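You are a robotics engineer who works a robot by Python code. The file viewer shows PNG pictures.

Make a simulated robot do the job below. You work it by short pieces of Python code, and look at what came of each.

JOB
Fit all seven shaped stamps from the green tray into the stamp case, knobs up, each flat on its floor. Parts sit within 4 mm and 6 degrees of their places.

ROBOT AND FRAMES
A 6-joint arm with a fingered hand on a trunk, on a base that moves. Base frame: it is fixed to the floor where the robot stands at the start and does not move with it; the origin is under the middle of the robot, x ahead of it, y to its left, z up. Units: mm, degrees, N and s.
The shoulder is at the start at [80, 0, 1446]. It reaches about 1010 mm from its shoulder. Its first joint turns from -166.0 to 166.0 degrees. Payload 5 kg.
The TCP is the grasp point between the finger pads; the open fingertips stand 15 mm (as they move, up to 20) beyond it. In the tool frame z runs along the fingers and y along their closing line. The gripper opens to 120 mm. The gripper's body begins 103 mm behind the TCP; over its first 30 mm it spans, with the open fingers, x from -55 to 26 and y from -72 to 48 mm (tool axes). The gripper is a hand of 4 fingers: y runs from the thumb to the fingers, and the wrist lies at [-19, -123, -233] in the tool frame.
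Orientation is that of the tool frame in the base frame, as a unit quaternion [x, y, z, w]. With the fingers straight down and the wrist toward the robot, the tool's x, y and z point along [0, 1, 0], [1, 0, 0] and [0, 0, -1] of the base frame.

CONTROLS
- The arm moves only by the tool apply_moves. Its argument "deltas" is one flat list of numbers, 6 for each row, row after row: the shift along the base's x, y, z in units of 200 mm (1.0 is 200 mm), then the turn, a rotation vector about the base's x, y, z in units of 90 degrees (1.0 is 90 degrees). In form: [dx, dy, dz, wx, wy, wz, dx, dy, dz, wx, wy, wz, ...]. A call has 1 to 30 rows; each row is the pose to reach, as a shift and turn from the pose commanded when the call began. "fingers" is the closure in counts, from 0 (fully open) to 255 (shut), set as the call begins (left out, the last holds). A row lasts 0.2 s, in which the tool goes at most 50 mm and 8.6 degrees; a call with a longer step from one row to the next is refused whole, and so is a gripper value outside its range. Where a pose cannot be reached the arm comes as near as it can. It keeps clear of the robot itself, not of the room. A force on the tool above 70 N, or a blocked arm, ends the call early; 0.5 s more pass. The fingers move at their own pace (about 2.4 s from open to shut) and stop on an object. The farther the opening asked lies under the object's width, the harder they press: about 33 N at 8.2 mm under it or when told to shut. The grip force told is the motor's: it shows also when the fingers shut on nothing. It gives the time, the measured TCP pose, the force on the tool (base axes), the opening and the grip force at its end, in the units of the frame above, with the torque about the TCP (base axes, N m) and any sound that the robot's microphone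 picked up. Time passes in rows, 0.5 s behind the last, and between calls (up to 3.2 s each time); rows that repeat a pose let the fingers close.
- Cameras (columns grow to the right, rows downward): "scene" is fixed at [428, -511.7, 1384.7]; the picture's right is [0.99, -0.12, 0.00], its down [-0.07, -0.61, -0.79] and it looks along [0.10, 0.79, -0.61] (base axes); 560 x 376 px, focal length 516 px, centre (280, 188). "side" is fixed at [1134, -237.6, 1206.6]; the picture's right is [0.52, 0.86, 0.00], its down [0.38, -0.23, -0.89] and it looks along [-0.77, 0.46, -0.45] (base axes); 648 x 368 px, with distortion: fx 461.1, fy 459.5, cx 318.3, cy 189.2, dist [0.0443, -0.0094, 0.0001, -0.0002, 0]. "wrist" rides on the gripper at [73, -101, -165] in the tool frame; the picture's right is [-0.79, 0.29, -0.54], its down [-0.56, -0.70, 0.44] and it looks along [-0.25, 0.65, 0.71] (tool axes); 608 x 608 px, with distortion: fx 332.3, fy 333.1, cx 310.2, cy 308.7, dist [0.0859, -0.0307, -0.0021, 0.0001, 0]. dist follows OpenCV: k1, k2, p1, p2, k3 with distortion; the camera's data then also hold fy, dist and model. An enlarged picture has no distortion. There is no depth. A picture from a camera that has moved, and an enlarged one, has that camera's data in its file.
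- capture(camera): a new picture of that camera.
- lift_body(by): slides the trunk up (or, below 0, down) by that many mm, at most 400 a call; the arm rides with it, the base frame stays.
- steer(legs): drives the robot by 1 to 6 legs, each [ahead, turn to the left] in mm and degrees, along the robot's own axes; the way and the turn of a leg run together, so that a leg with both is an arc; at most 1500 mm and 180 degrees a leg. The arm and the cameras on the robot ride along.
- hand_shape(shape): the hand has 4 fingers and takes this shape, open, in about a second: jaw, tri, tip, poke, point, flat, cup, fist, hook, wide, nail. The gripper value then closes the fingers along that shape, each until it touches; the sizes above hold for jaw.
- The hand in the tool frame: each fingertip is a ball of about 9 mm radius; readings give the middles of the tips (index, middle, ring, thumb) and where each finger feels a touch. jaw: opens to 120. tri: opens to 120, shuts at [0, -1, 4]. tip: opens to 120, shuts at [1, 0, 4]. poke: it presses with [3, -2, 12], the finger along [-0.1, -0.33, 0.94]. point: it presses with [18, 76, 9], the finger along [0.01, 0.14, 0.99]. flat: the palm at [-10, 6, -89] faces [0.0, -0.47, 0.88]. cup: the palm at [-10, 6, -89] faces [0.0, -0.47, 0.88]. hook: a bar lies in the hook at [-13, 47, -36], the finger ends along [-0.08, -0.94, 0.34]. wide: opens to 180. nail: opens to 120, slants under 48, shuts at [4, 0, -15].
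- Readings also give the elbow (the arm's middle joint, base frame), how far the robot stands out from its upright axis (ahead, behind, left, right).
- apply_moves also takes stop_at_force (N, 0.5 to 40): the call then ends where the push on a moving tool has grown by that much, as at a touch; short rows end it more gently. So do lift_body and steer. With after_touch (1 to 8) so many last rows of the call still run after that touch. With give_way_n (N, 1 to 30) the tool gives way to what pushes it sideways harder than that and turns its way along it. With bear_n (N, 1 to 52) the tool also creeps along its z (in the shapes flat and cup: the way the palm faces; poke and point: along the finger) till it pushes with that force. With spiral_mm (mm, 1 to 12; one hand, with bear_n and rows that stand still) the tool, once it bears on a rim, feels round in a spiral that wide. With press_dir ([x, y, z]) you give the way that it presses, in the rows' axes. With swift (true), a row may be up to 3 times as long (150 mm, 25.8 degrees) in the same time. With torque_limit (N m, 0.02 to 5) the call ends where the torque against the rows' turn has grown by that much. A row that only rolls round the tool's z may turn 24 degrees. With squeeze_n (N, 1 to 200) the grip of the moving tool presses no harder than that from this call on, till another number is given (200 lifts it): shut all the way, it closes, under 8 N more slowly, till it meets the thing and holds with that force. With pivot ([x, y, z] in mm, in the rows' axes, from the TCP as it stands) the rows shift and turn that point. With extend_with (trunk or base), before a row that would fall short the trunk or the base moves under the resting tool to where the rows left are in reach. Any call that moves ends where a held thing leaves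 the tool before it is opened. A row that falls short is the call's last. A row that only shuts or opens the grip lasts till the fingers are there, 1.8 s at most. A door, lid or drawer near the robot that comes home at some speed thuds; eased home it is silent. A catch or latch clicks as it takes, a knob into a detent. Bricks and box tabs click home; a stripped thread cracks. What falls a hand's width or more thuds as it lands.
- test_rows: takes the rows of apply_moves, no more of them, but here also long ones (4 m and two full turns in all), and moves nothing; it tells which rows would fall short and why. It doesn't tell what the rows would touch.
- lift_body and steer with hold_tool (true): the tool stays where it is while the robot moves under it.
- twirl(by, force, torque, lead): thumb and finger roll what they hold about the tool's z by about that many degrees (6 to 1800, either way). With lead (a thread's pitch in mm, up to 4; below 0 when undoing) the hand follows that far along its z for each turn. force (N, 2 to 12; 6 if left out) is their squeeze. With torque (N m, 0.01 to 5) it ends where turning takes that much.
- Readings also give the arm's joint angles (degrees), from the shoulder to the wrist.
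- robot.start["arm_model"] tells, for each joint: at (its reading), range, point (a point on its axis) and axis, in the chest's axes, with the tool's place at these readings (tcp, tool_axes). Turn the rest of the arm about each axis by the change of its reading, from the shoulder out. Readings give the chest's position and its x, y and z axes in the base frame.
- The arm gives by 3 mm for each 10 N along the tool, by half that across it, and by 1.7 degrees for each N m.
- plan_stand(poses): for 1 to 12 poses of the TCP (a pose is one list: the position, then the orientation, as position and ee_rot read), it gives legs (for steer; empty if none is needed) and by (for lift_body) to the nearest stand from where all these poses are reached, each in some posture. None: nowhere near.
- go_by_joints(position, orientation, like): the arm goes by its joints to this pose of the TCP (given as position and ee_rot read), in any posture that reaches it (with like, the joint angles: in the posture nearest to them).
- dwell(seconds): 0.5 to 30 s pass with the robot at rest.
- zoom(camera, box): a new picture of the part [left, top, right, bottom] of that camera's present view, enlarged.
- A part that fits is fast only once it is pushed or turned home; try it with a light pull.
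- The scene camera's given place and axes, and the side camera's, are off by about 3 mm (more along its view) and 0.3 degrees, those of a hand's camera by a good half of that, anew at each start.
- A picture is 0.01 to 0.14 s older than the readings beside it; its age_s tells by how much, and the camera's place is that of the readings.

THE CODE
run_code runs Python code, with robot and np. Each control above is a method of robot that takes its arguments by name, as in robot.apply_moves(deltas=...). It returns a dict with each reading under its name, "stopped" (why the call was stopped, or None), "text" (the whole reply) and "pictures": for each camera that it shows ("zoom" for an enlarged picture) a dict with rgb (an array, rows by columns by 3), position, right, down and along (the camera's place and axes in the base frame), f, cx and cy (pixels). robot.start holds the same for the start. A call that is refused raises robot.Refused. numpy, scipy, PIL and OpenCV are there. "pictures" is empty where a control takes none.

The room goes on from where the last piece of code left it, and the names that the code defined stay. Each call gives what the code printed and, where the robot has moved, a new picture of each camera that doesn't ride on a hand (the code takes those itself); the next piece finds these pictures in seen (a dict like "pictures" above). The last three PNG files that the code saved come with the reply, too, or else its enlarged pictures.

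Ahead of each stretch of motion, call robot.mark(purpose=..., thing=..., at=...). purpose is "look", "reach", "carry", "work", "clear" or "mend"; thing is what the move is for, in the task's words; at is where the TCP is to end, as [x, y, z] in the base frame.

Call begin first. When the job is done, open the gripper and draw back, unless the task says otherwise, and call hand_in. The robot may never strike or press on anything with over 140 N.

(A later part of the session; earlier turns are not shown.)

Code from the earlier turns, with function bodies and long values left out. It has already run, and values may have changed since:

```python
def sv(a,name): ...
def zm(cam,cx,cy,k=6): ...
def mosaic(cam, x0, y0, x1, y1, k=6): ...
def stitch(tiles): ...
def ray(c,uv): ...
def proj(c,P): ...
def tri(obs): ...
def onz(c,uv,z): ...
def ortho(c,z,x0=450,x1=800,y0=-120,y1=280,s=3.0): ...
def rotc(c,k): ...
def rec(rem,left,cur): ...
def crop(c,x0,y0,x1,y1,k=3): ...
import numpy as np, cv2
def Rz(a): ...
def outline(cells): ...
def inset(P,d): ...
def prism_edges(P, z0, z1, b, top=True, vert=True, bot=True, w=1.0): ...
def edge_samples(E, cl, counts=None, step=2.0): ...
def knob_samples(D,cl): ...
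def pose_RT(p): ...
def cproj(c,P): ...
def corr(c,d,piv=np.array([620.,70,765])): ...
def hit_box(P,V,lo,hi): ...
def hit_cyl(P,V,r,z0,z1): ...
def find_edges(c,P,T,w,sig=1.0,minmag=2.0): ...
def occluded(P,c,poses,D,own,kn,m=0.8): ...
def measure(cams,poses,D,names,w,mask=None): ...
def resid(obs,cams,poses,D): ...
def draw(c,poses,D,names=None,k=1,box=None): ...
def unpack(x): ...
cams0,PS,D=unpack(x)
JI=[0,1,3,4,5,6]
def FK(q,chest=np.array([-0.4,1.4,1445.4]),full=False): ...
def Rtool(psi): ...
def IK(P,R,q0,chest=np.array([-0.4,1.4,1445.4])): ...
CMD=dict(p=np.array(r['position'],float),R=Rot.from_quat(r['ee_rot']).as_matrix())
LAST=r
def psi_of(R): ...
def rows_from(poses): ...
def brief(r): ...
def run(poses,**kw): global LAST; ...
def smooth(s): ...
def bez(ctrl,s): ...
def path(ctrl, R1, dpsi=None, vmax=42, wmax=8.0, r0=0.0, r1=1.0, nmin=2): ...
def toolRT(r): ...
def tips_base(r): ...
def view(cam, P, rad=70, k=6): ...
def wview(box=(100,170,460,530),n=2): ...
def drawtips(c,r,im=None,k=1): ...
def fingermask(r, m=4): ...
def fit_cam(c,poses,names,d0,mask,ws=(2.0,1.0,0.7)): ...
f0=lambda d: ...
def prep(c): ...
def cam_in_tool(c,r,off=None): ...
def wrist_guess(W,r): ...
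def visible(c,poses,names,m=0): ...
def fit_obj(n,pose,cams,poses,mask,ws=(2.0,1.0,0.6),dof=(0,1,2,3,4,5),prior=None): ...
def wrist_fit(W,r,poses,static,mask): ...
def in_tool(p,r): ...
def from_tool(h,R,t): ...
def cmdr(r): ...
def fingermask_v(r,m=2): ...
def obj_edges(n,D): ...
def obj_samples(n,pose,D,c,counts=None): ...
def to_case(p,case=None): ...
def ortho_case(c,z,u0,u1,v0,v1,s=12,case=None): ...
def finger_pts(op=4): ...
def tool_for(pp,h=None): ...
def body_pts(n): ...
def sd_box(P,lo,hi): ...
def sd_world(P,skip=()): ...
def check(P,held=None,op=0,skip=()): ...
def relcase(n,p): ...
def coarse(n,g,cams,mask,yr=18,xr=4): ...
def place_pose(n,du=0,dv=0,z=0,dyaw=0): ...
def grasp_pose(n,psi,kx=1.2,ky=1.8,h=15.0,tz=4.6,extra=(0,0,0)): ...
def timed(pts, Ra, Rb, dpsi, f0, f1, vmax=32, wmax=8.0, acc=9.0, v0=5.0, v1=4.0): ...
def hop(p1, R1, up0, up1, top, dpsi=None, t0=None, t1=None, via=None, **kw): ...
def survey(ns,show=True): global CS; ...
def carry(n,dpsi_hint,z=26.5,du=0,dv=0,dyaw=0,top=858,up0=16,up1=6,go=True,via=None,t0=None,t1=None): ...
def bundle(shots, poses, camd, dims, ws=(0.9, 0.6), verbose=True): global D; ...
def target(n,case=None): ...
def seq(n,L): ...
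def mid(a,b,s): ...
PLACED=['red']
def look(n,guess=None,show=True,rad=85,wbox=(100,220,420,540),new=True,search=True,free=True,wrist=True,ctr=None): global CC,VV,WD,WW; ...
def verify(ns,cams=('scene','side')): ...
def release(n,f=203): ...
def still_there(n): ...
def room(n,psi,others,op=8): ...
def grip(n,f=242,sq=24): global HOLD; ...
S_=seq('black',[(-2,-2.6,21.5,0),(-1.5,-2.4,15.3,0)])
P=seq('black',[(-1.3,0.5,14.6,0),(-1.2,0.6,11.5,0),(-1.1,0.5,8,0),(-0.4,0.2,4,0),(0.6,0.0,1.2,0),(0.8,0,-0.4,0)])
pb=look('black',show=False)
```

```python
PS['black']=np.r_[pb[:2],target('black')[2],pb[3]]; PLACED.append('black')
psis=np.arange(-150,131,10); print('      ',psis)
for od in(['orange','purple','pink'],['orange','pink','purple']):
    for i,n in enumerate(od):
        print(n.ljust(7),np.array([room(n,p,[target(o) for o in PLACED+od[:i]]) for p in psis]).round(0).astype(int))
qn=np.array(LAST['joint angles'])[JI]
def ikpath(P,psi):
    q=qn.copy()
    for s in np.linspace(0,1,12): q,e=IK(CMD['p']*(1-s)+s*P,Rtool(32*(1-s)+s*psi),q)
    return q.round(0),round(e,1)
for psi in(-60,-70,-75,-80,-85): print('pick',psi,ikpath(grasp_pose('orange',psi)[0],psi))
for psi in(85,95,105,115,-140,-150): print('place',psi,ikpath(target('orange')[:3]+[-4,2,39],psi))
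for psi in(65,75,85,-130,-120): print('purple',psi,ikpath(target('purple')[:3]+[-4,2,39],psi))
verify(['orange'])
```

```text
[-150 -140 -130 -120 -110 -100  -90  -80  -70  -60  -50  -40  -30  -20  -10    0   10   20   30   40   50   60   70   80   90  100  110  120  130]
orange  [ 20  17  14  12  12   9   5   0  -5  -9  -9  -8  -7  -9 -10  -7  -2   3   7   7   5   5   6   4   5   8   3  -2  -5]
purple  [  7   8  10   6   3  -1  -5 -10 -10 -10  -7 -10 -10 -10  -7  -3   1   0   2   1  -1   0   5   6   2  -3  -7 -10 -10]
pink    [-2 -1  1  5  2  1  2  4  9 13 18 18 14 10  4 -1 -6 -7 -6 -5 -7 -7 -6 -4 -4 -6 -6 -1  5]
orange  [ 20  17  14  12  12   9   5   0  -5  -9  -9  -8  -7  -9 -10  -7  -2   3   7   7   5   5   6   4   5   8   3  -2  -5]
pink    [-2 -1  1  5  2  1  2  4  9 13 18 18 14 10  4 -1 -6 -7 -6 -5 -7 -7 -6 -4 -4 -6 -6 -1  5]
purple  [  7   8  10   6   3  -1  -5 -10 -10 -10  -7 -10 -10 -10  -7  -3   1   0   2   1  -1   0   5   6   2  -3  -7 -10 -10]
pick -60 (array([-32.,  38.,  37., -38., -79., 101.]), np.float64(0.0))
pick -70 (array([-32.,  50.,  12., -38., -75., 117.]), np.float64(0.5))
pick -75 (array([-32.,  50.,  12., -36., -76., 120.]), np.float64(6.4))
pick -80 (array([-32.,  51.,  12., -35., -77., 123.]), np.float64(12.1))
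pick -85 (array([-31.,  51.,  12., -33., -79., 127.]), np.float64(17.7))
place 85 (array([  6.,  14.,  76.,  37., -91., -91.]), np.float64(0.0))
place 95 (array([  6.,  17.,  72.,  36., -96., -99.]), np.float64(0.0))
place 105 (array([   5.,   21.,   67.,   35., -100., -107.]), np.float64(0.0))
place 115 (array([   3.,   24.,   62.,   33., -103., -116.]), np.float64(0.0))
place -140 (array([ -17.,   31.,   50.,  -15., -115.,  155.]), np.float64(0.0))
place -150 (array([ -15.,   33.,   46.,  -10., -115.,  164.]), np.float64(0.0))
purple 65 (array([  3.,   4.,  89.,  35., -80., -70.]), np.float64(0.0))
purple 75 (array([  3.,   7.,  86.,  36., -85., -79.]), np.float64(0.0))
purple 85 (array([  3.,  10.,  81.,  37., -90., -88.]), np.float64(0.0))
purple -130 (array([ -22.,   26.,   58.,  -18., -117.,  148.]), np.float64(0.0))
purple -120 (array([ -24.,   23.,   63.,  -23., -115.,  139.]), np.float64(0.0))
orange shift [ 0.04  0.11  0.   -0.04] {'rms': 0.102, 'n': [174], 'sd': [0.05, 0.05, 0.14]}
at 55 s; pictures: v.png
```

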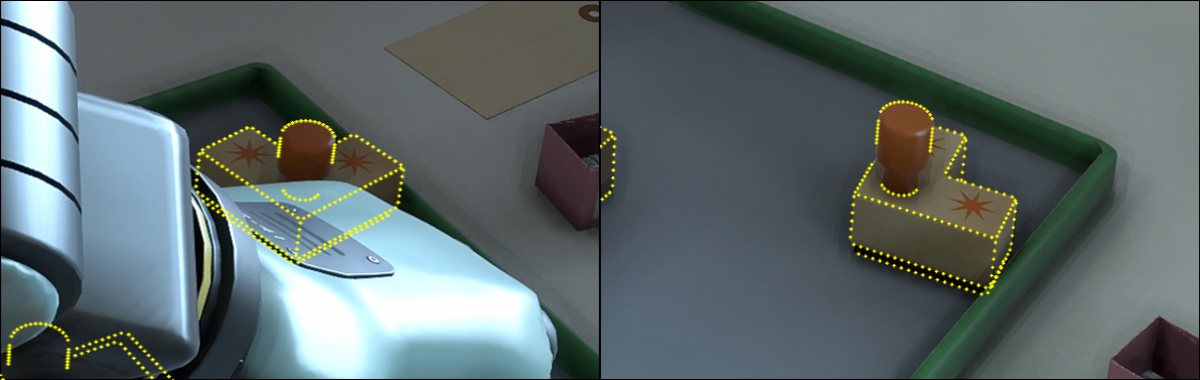

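```python
g,R=grasp_pose('orange',-67,kx=0.8,extra=(0.6,0.5,0.2))
P=hop(g,R,20,18,855,vmax=30); print(len(P),g); check(P,op=9)
assert robot.test_rows(deltas=rows_from(P))['text'].startswith('every row')
release('black',206); assert still_there('orange')
robot.mark(purpose='reach',thing='orange stamp',at=g.round(1).tolist())
r=run(P)
pb=look('orange',guess=PS['orange'],search=False,free=False,rad=60); print((pb[:4]-PS['orange']).round(2))
survey(['case']+PLACED,show=False); sv(draw(CS[0],PS,D,k=1.3),'a.png')
```

```text
17 [663.66153078 220.70360161 785.21728015]
clear bla:4 bla:6 bla:15 blu:24 blu:29 gre:32 gre:36 red:42 red:44 red:50 ora:60 ora:46 ora:34 ora:24 ora:10 ora:4 ora:4
every row is in reach
t 56.4 pos [606.9, 29.1, 789.8] psi 32.36 err [-0.32  1.83 -1.57] [ 0.22  0.16 -0.07] F [0.1, 0.7, -0.3] M [0.0, -0.03, 0.03] open 21.5 ff 0.0 stopped None
  tips [[11.8, 19.9, 4.0], [-11.0, 21.4, 5.6], [-31.9, -7.5, -67.1], [-0.3, -22.3, 3.1]] q [7.8, 5.8, 0.0, 85.7, 27.8, -60.3, -47.9] chest [-0.4, 1.2, 1445.4]
   mean force [0.35, -0.25, 0.77]
   joints allow a turn about the tool's z of [190.0, -120.0]
orange edges found [154] [0.89]
t 60.4 pos [662.1, 219.6, 785.6] psi -66.82 err [-1.56 -1.1   0.38] [-0.11 -0.02  0.18] F [-0.8, 0.3, 0.3] M [0.03, 0.01, 0.01] open 21.6 ff 0.1 stopped None
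  tips [[11.8, 19.9, 4.0], [-11.0, 21.4, 5.6], [-32.2, -7.6, -64.6], [-0.3, -22.3, 3.1]] q [-32.2, 43.4, 0.0, 25.3, -37.5, -78.3, 110.1] chest [-0.6, 1.4, 1445.4]
   joints allow a turn about the tool's z of [0.0, -160.0]
  fixed only [ 165.91   94.4    -6.08 -170.1    -0.03    0.05] 0.087 [77, 110]
w 0.9 n 389 rms 0.111 med 0.047
w 0.6 n 389 rms 0.109 med 0.045
  wrist [ 1.73 -1.54 -0.47  0.14  0.37  0.03] inl 130 / 153 hand off command [ 0.74 -1.17 -0.57]
orange rel. to place (u,v,z,yaw,tilt x,y) [ 165.91   94.4    -6.08 -170.11   -0.01    0.04] expected [ 165.74   94.3    -5.95 -170.15    0.      0.  ]
[ 0.13  0.15 -0.13  0.04]
case moved [ 0.03  0.05  0.   -0.01] {'rms': 0.197, 'n': [498, 546], 'sd': [0.04, 0.04, 0.04]}
red free [ 0.38  0.58  0.17 -0.75  0.32  0.17] flat [ 0.38  0.65 -0.76] 0.115 [212, 140]
green free [ 0.89  0.04 -0.04  0.12  0.05 -0.03] flat [ 0.87 -0.01  0.11] 0.091 [92, 99]
blue free [ 1.54  0.28 -0.04  0.12 -0.16 -0.21] flat [1.51 0.31 0.19] 0.099 [141, 73]
black free [ 0.55 -0.02 -0.01  0.12  0.62  0.16] flat [ 0.52 -0.26  0.13] 0.123 [126, 113]
at 60 s; pictures: scene, side, b.png, c.png, a.png
```

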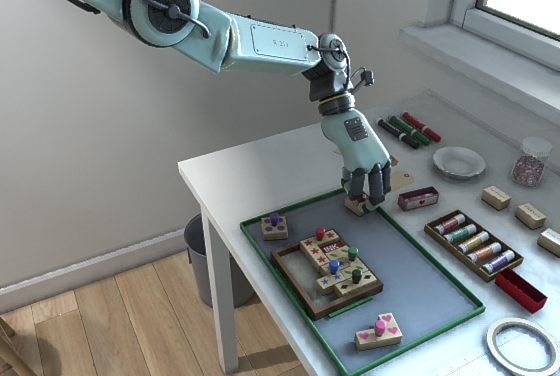

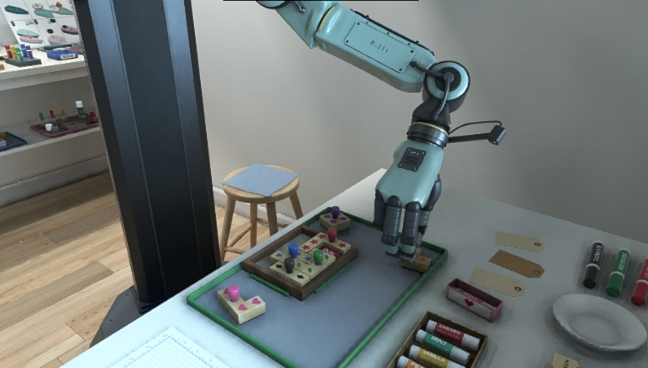

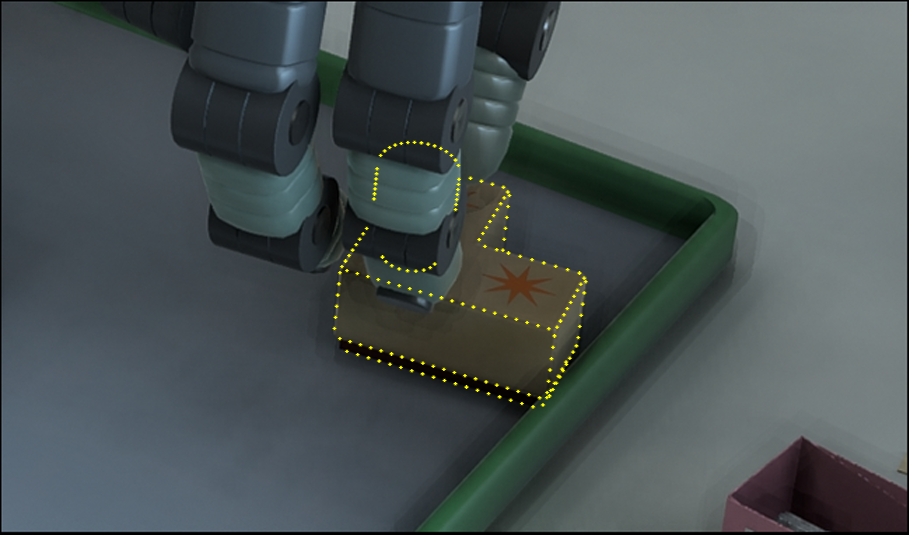

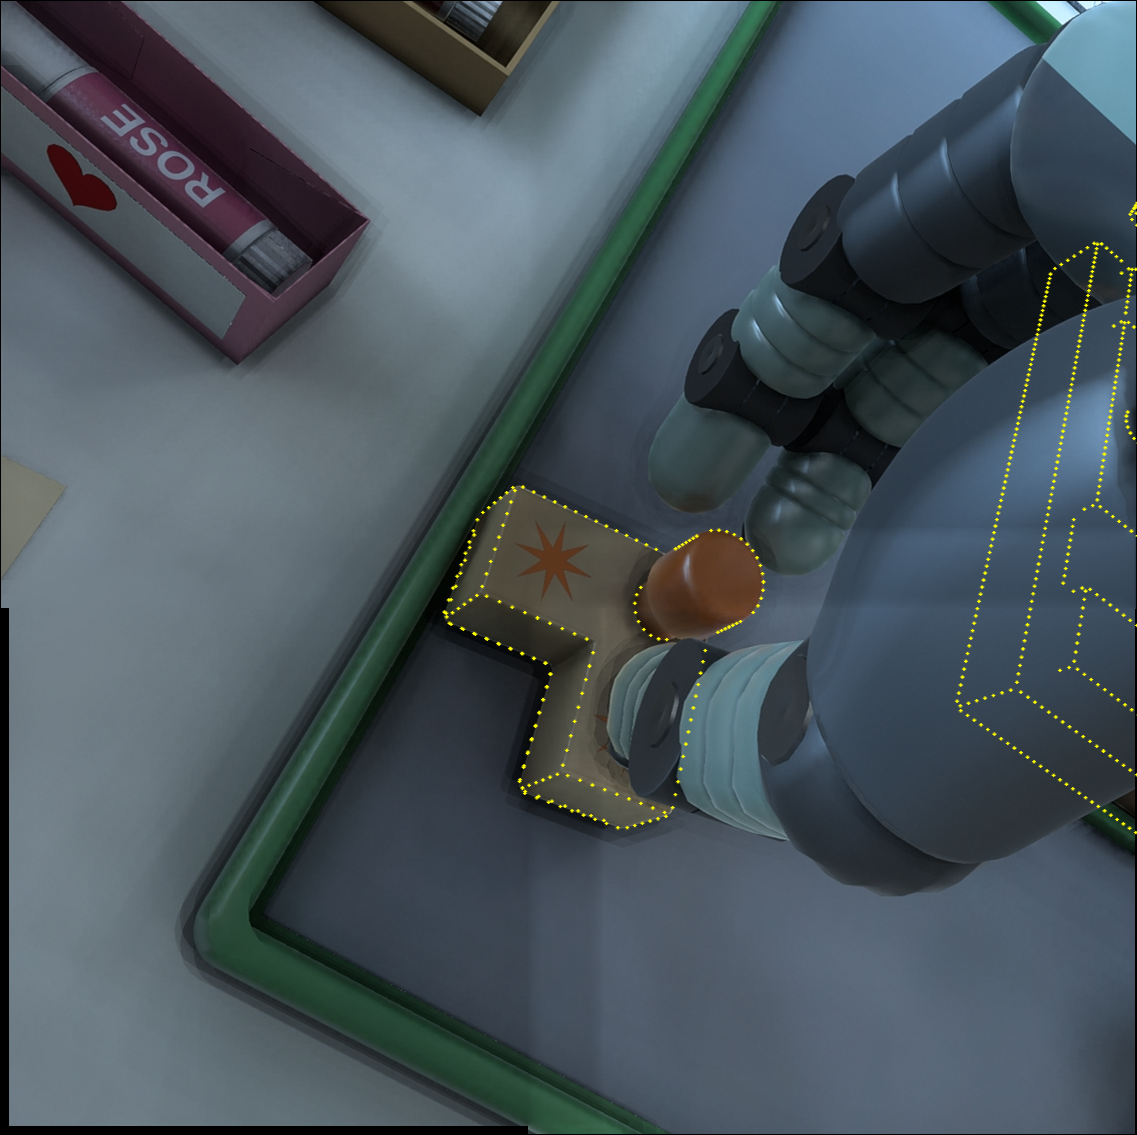

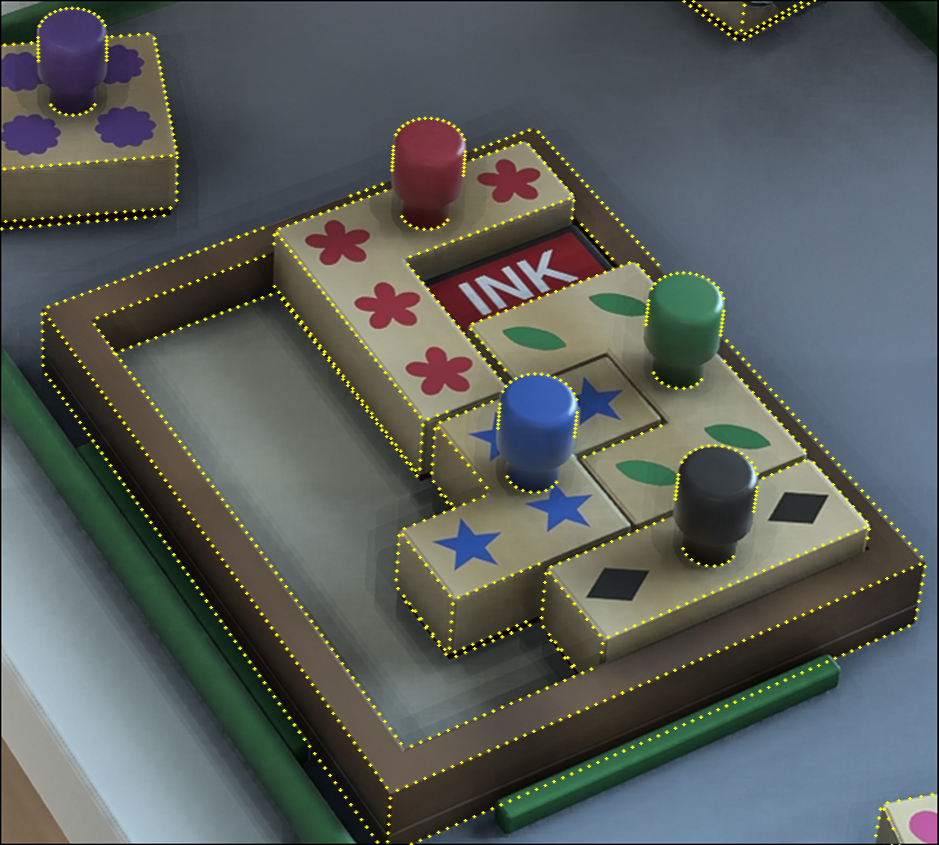

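```python
pb=grip('orange',f=245,sq=22)
P=carry('orange',170,du=-3,dv=3,dyaw=0,top=880,up0=22,up1=8,z=26,t0=17,via=np.array([570,160,875.]))
```

```text
t 61.7 pos [662.3, 219.5, 785.3] psi -66.82 err [-1.36 -1.2   0.08] [-0.11 -0.02  0.18] F [0.1, -0.2, 0.2] M [-0.01, -0.04, 0.0] open 8.7 ff 12.4 stopped None
  tips [[10.6, 14.0, 5.1], [-11.6, 10.9, 2.6], [-33.6, -7.6, -71.7], [-0.3, -11.2, 1.4]] q [-32.2, 43.4, 0.0, 25.2, -37.5, -78.3, 110.2] chest [-0.4, 1.4, 1445.4]
   mean force [-0.1, -0.01, 0.24]
   touch [[6.8, 9.8, 5.0], [-5.7, 6.6, 2.8], None, [0.3, -4.1, 3.5]]
   joints allow a turn about the tool's z of [0.0, -160.0]
  coarse [np.float64(-0.747), np.float64(-0.747), np.float64(-0.747), np.float64(-0.746), np.float64(-0.744), np.float64(-0.743)] [669.3 216.2 746.8  37.6   3.9   3.5]
  fixed only [ 164.52   93.     -5.14 -163.1     3.78    4.  ] 0.12 [98, 90]
w 0.9 n 373 rms 0.12 med 0.055
w 0.6 n 372 rms 0.116 med 0.053
  wrist [ 1.34 -2.29 -0.6   0.39  0.7   0.76] inl 126 / 135 hand off command [ 0.94 -1.57 -1.06]
orange rel. to place (u,v,z,yaw,tilt x,y) [ 164.55   92.97   -5.14 -163.18    3.73    3.87] expected [ 165.67   94.3    -5.95 -170.14    0.      0.  ]
moved [-0.58 -1.64  0.81  6.96] [3.73 3.87]
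knob in tool [1.65 5.86 3.74]
23 rows; psi 96.1 turn 163.1 apex 870.0
clear cas:64 cas:68 cas:74 cas:73 cas:69 cas:66 cas:64 red:57 red:49 red:43 red:40 red:40 red:40 red:39 red:38 red:36 red:33 red:31 blu:30 blu:21 blu:11 blu:8 blu:7
every row is in reach
at 62 s; pictures: scene, side, c.png
```

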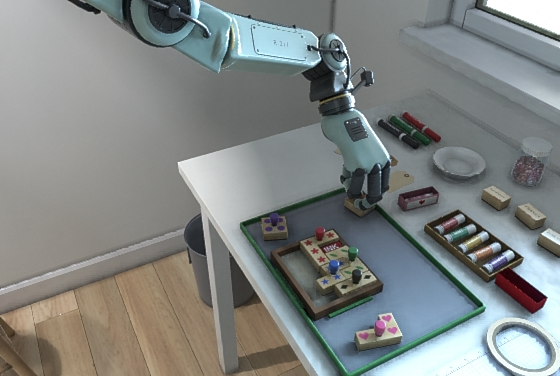

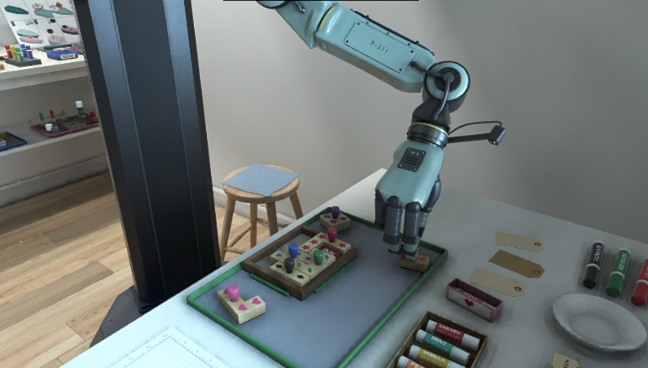

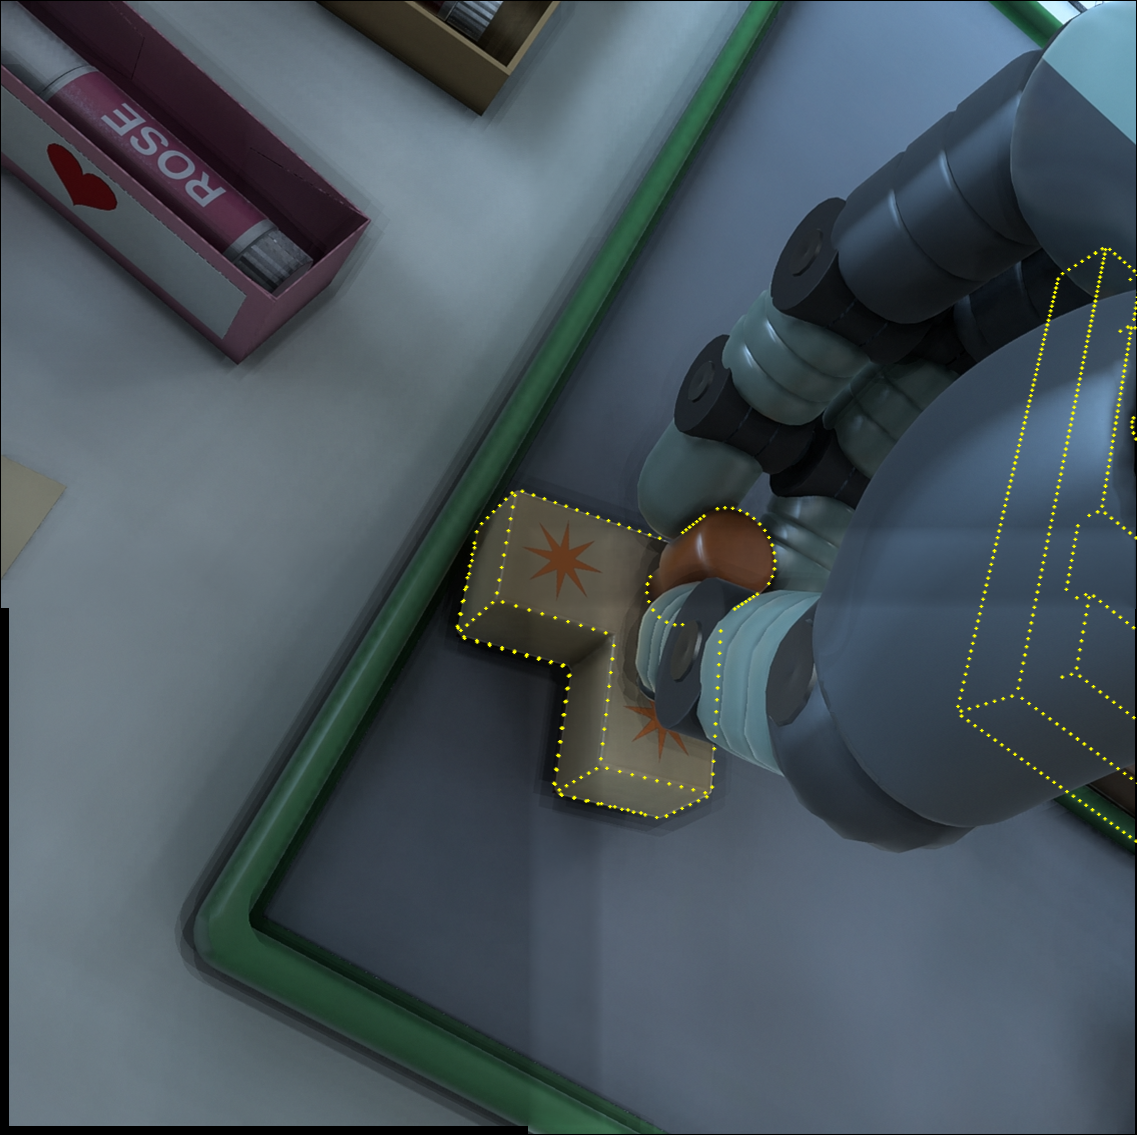

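```python
robot.mark(purpose='carry',thing='orange stamp',at=tool_for(target('orange'))[0].round(1).tolist())
r=run(P)
pb=look('orange')
```

```text
t 66.8 pos [542.5, 70.3, 815.0] psi 95.98 err [-0.38  1.63 -0.93] [ 0.2   0.29 -0.09] F [0.6, 0.4, -0.4] M [-0.01, 0.0, 0.02] open 5.5 ff 8.7 stopped None
  tips [[11.1, 13.2, 5.5], [-11.2, 8.5, 4.4], [-34.4, -5.7, -78.1], [0.5, -11.7, 1.9]] q [7.9, 19.4, 0.0, 70.6, 41.1, -101.2, -99.0] chest [-0.5, 1.1, 1445.4]
   touch [[7.7, 8.5, 4.4], [-5.0, 5.6, 4.0], None, [1.0, -5.3, 4.2]]
   joints allow a turn about the tool's z of [200.0, -50.0]
  coarse [np.float64(-0.789), np.float64(-0.789), np.float64(-0.789), np.float64(-0.789), np.float64(-0.789), np.float64(-0.789)] [ 544.    72.7  778.3 -158.     3.5    1.1]
  fixed only [-3.32  3.49 26.31  1.01  3.47  1.1 ] 0.097 [140, 89]
w 0.9 n 2593 rms 0.152 med 0.069
w 0.6 n 2600 rms 0.139 med 0.066
  wrist [-0.99  0.92  0.33 -0.04 -0.11 -0.03] inl 626 / 828 hand off command [-0.63  0.79  0.36]
  case moved [-0.01  0.05  0.    0.03]
  placed {'red': [0.49, 0.78, -0.78], 'green': [0.91, -0.01, 0.2], 'blue': [1.52, 0.35, 0.15], 'black': [0.51, -0.34, 0.23]}
orange rel. to place (u,v,z,yaw,tilt x,y) [-3.55  3.38 26.19  1.22  3.01  1.54] expected [-3.    2.97 26.   -0.03 -0.   -0.  ]
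at 67 s; pictures: scene, side, a.png, b.png, c.png
```

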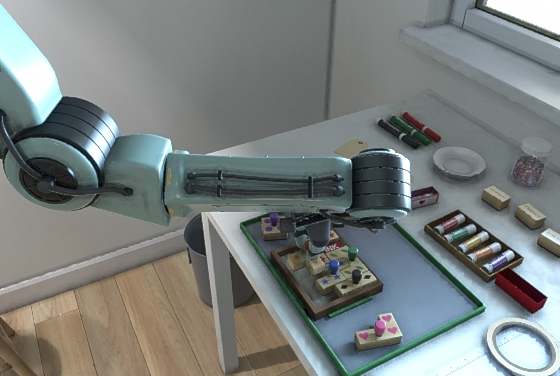

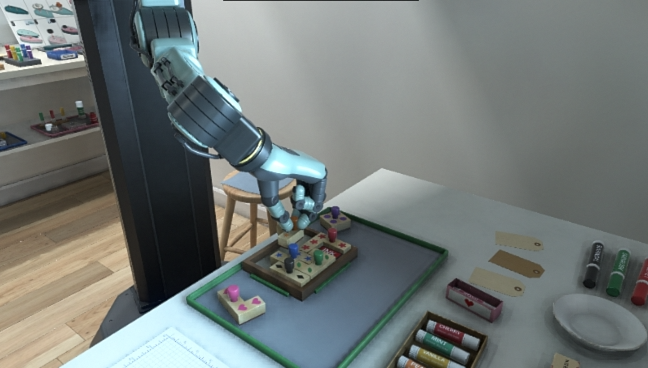

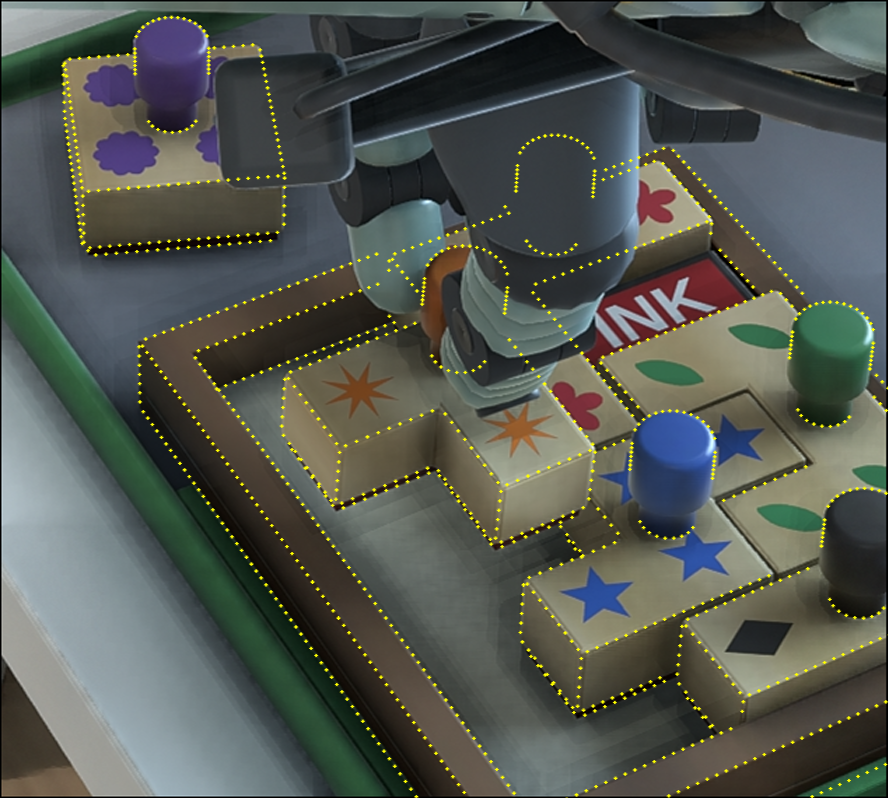

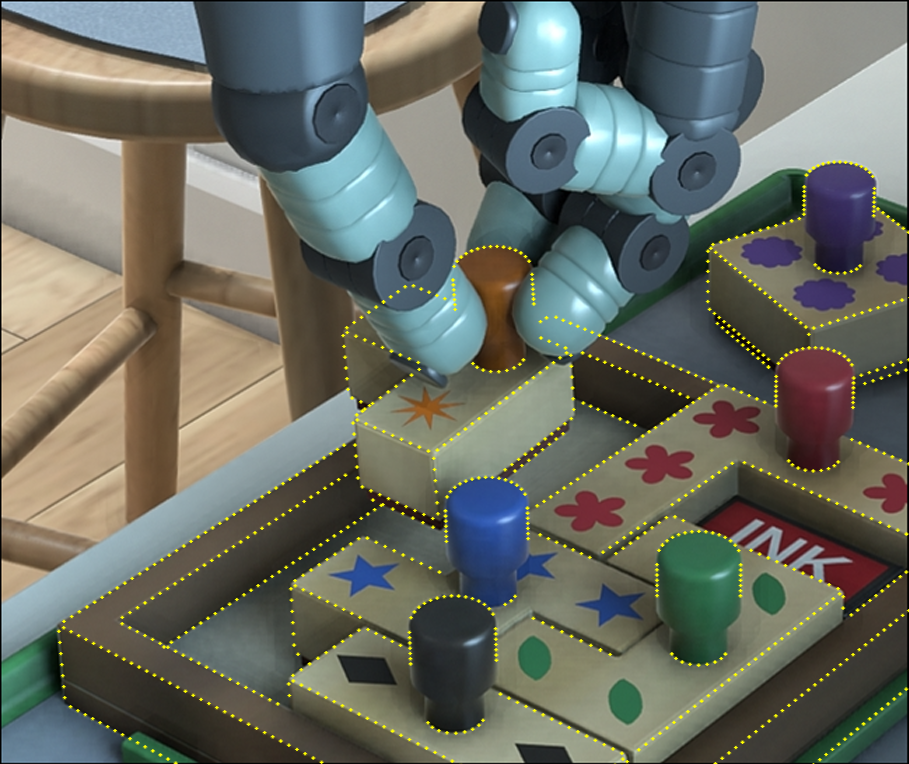

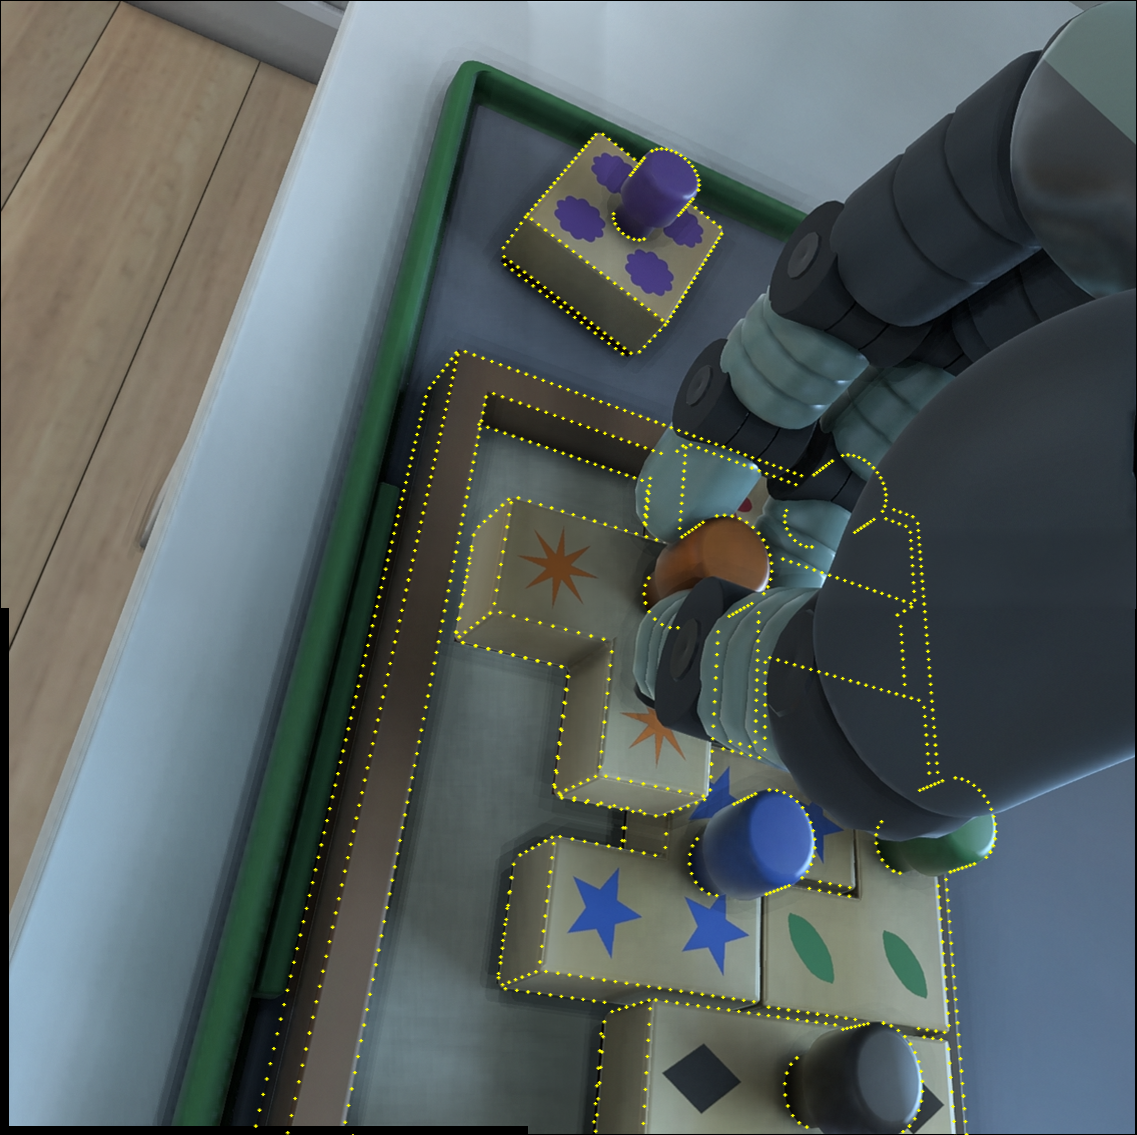

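```python
HOLD=in_tool(pb,cmdr(LAST))
P=seq('orange',[(-2.6,2.8,22.5,0),(-2.2,2.4,15.3,0)]); check(P+seq('orange',[(0.5,0,0,0)]),'orange',op=2)
r=run(P,stop_at_force=4)
pb=look('orange',show=False); sv(draw(CC[2],dict(PS,orange=pb),D),'c.png'); sv(draw(CC[1],dict(PS,orange=pb),D,k=1.4),'b.png')
```

```text
clear red:4 cas:2 cas:-0
every row is in reach
t 67.7 pos [542.8, 70.3, 804.0] psi 95.03 err [-0.59  0.12 -1.37] [-0.16  0.16  0.09] F [0.0, -0.3, -0.7] M [0.05, 0.0, 0.03] open 5.8 ff 3.0 stopped None
  tips [[12.3, 12.4, 4.5], [-10.8, 9.8, 3.9], [-32.6, -5.9, -74.0], [0.4, -12.9, 4.4]] q [6.5, 17.7, 0.0, 72.6, 38.0, -98.3, -98.3] chest [0.0, 0.9, 1445.4]
   touch [[6.9, 7.9, 4.5], [-5.0, 7.1, 4.5], None, [1.0, -5.3, 5.1]]
   joints allow a turn about the tool's z of [210.0, -70.0]
  coarse [np.float64(-0.724), np.float64(-0.724), np.float64(-0.723), np.float64(-0.723), np.float64(-0.723), np.float64(-0.723)] [ 546.1   72.1  766.2 -158.6    0.9   -1.7]
  fixed only [-1.61  2.18 13.97  0.44  0.5  -1.79] 0.106 [115, 48]
w 0.9 n 2514 rms 0.151 med 0.063
w 0.6 n 2518 rms 0.136 med 0.059
  wrist [-0.8   1.7  -0.21 -0.41 -0.26  0.23] inl 594 / 788 hand off command [-0.5   0.81 -0.7 ]
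  case moved [ 0.04 -0.    0.   -0.02]
  placed {'red': [0.46, 0.74, -0.86], 'green': [0.87, -0.01, 0.16], 'blue': [1.48, 0.36, 0.15], 'black': [0.48, -0.34, 0.13]}
orange rel. to place (u,v,z,yaw,tilt x,y) [-1.98  1.87 14.03  0.75  0.14 -0.94] expected [-2.24  2.41 15.3   0.02  0.    0.  ]
at 68 s; pictures: scene, side, c.png, b.png
```

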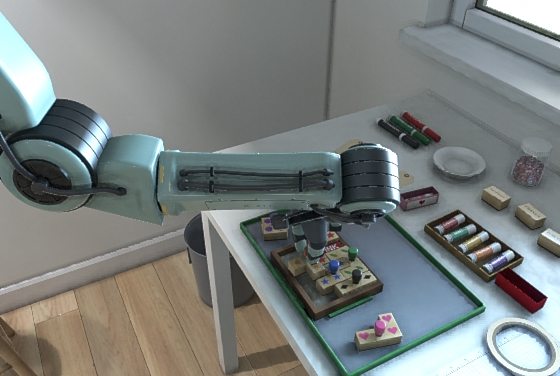

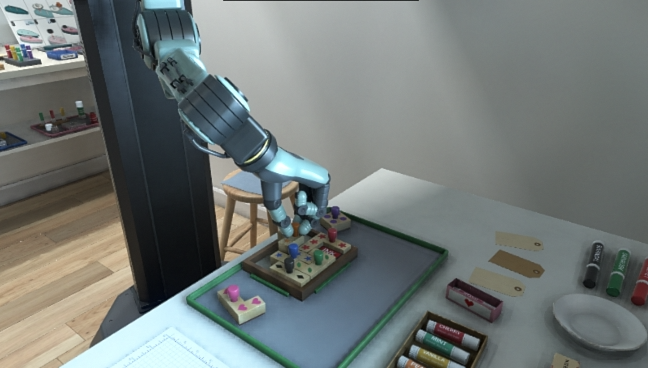

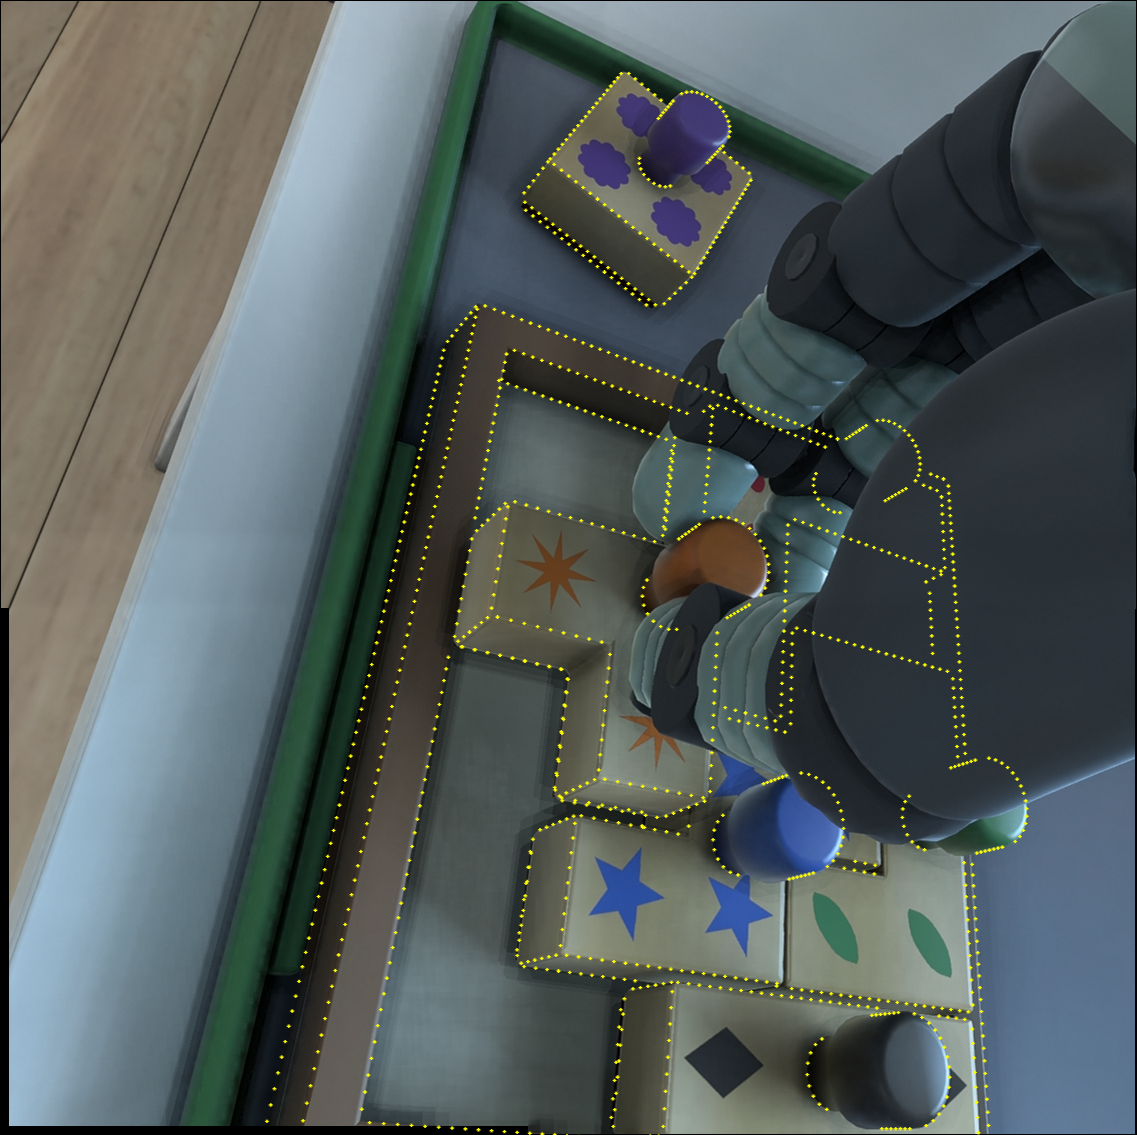

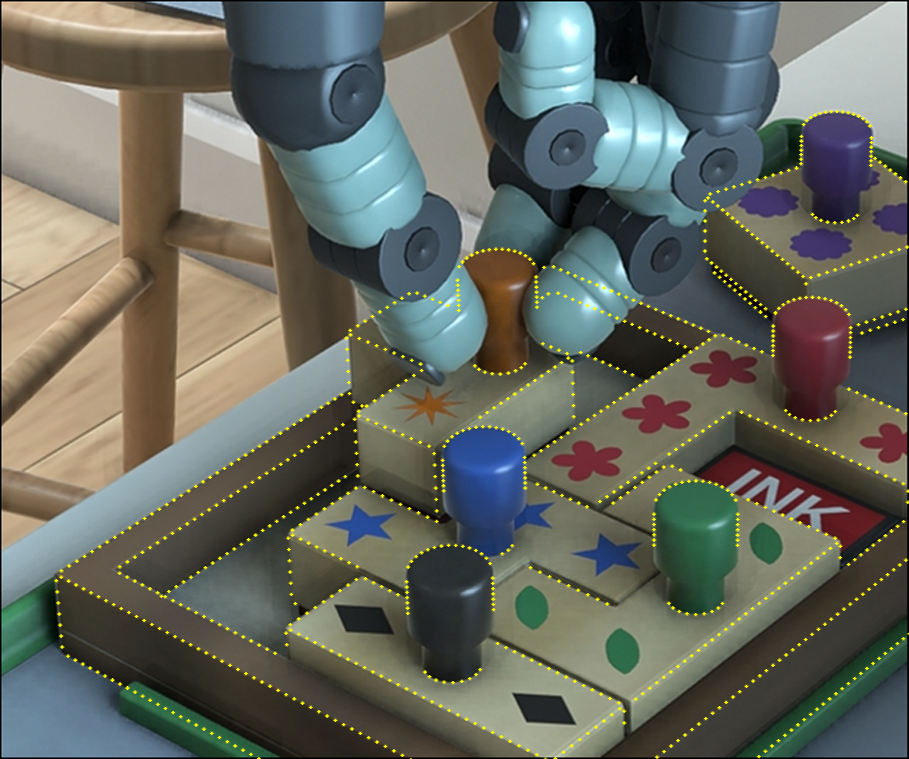

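```python
HOLD=in_tool(pb,cmdr(LAST))
P=seq('orange',[(0.3,1.6,13.6,0),(0.45,1.4,10.5,0),(0.5,1.2,7,0),(0.9,0.6,3.5,0),(1.3,0.0,1.1,0),(1.3,-0.1,-0.4,0)])
r=run(P,stop_at_force=4)
pb=look('orange',show=False); sv(draw(CC[2],dict(PS,orange=pb),D),'c.png'); sv(draw(CC[1],dict(PS,orange=pb),D,k=1.4),'b.png')
```

```text
t 69.4 pos [547.7, 70.9, 790.2] psi 94.32 err [-0.06  1.33 -0.72] [0.16 0.15 0.16] F [-0.2, -0.4, 0.1] M [0.01, -0.02, 0.01] open 5.9 ff 5.3 stopped None
  tips [[11.7, 13.0, 5.2], [-11.6, 11.3, 5.2], [-32.9, -6.9, -71.8], [-0.2, -14.8, 4.8]] q [6.7, 19.2, 0.0, 67.9, 38.0, -96.2, -99.1] chest [-0.5, 1.2, 1445.4]
   touch [[6.3, 7.7, 5.4], [-4.7, 6.3, 5.0], None, [0.4, -7.2, 3.9]]
   joints allow a turn about the tool's z of [250.0, -80.0]
  coarse [np.float64(-0.727), np.float64(-0.727), np.float64(-0.727), np.float64(-0.726), np.float64(-0.726), np.float64(-0.725)] [ 549.9   69.4  752.5 -161.5   -0.6    1.3]
  fixed only [ 0.67 -1.67  0.49 -2.11 -0.41  1.42] 0.11 [82, 12]
w 0.9 n 2293 rms 0.152 med 0.068
w 0.6 n 2288 rms 0.136 med 0.063
  wrist [-0.67 -0.06 -0.01 -0.04 -0.32  0.2 ] inl 634 / 742 hand off command [-0.16  0.03  0.25]
  case moved [ 0.01 -0.02  0.    0.01]
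  placed {'red': [0.97, 0.78, -0.04], 'green': [0.84, 0.01, -0.09], 'blue': [1.15, -0.59, 0.47], 'black': [0.47, -0.36, 0.3]}
orange rel. to place (u,v,z,yaw,tilt x,y) [ 0.68 -1.64  0.47 -2.06 -0.5   1.54] expected [ 1.3  -0.08 -0.4  -0.01 -0.    0.  ]
at 69 s; pictures: scene, side, c.png, b.png
```

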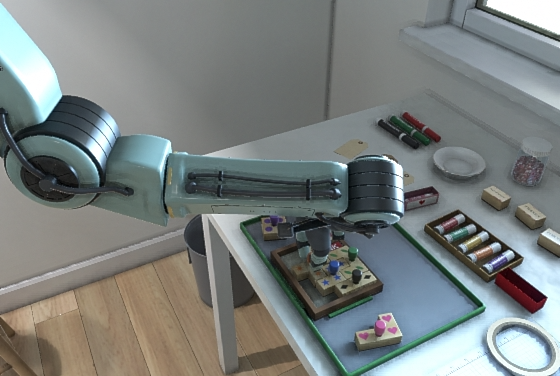

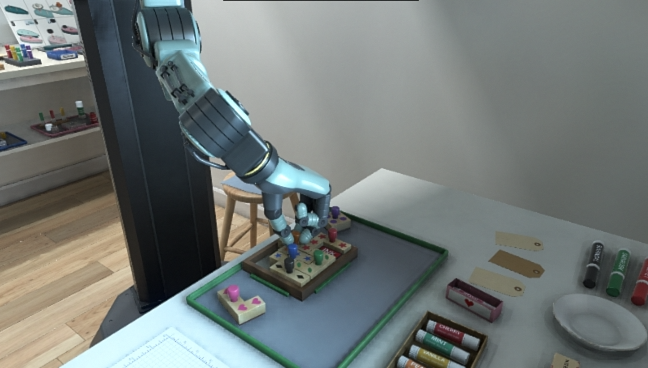

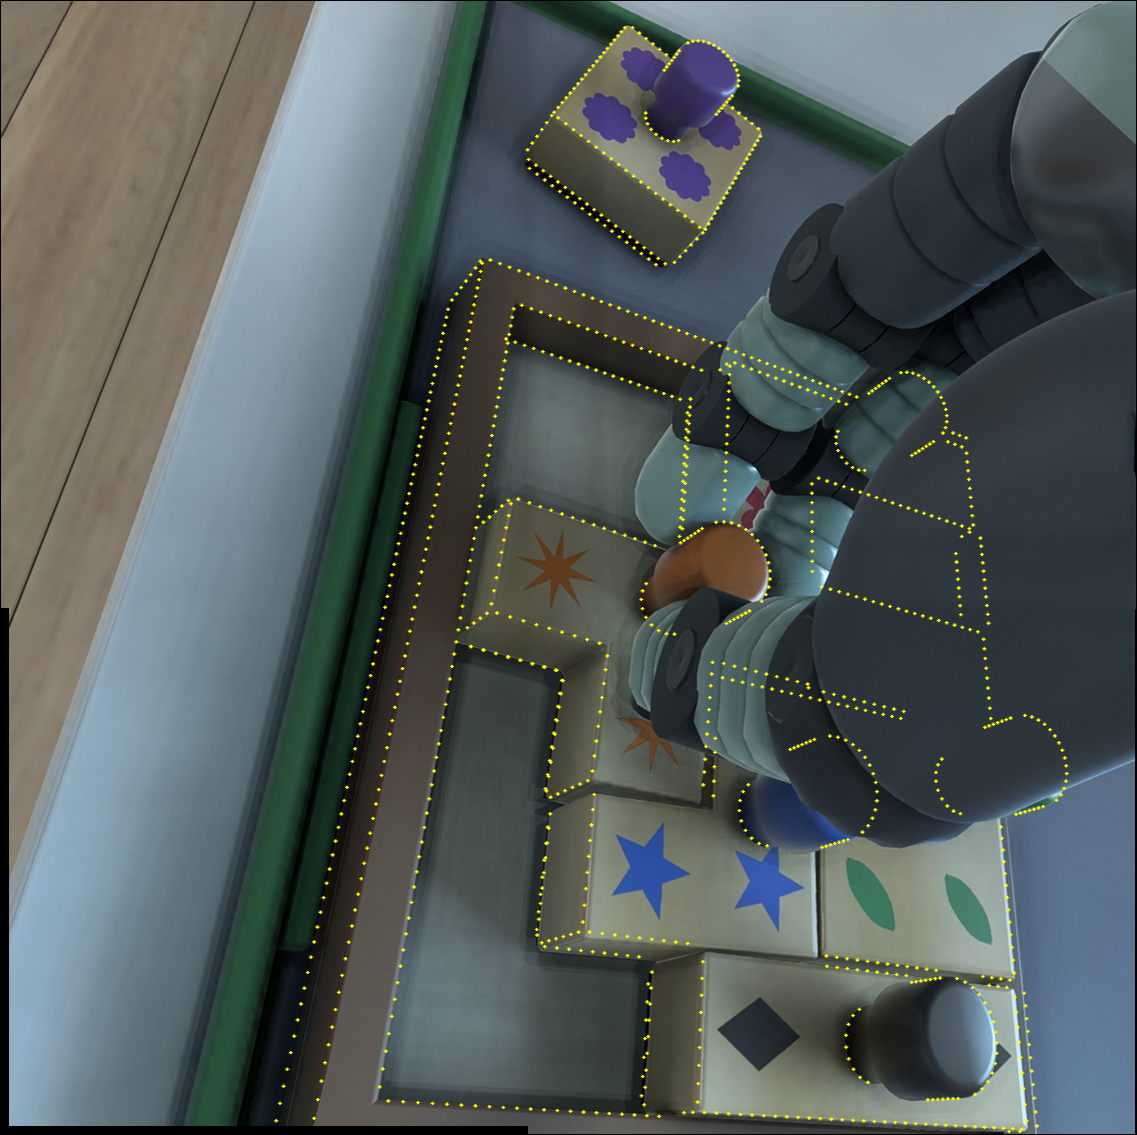

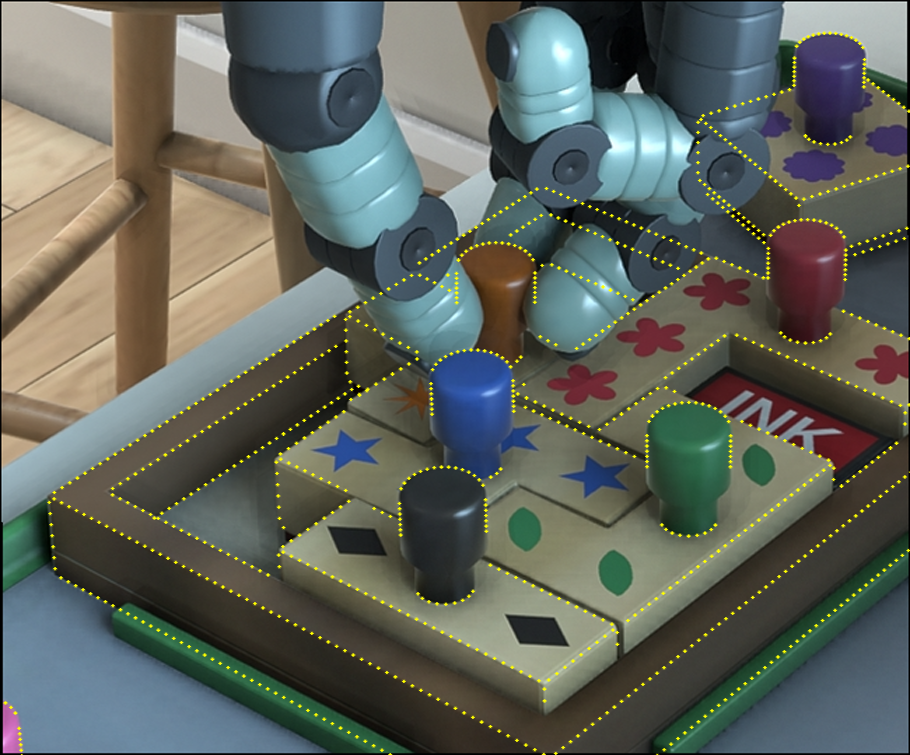

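```python
HOLD=in_tool(pb,cmdr(LAST))
P=seq('orange',[(1.3,0.1,0.6,0.2),(1.4,0.2,-0.5,0.2)])
r=run(P,stop_at_force=4)
pb=look('orange',show=False); sv(draw(CC[2],dict(PS,orange=pb),D),'c.png')
```

```text
t 70.3 pos [548.5, 70.8, 788.7] psi 96.18 err [ 1.66 -0.46 -1.28] [-0.06  0.29 -0.28] F [0.4, -0.2, 0.8] M [-0.01, 0.03, 0.02] open 7.5 ff 8.9 stopped None
  tips [[11.6, 13.6, 3.6], [-10.7, 10.1, 4.9], [-32.7, -5.6, -76.9], [-0.3, -11.8, 3.0]] q [6.6, 18.8, 0.0, 68.4, 38.1, -96.2, -101.4] chest [-0.4, 1.2, 1445.4]
   touch [[7.1, 7.7, 4.0], [-5.3, 7.5, 3.8], None, [1.3, -5.0, 3.8]]
   joints allow a turn about the tool's z of [250.0, -80.0]
  coarse [np.float64(-0.704), np.float64(-0.704), np.float64(-0.704), np.float64(-0.704), np.float64(-0.703), np.float64(-0.703)] [ 549.5   71.3  752.  -159.3   -0.7   -0.5]
  fixed only [ 1.22  0.31  0.06 -0.32  0.03 -0.68] 0.083 [98, 26]
w 0.9 n 2357 rms 0.152 med 0.061
w 0.6 n 2354 rms 0.131 med 0.055
  wrist [-1.02  0.49  0.44 -0.3  -0.17 -0.2 ] inl 609 / 725 hand off command [-0.17 -0.56  0.02]
  case moved [-0. -0.  0.  0.]
  placed {'red': [0.95, 0.87, 0.12], 'green': [0.85, 0.04, 0.07], 'blue': [1.0, -0.85, 1.53], 'black': [0.49, -0.39, 0.45]}
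orange rel. to place (u,v,z,yaw,tilt x,y) [ 1.27  0.34  0.13 -0.21  0.11 -0.76] expected [ 1.4  0.2 -0.5  0.2  0.   0. ]
at 70 s; pictures: scene, side, c.png
```

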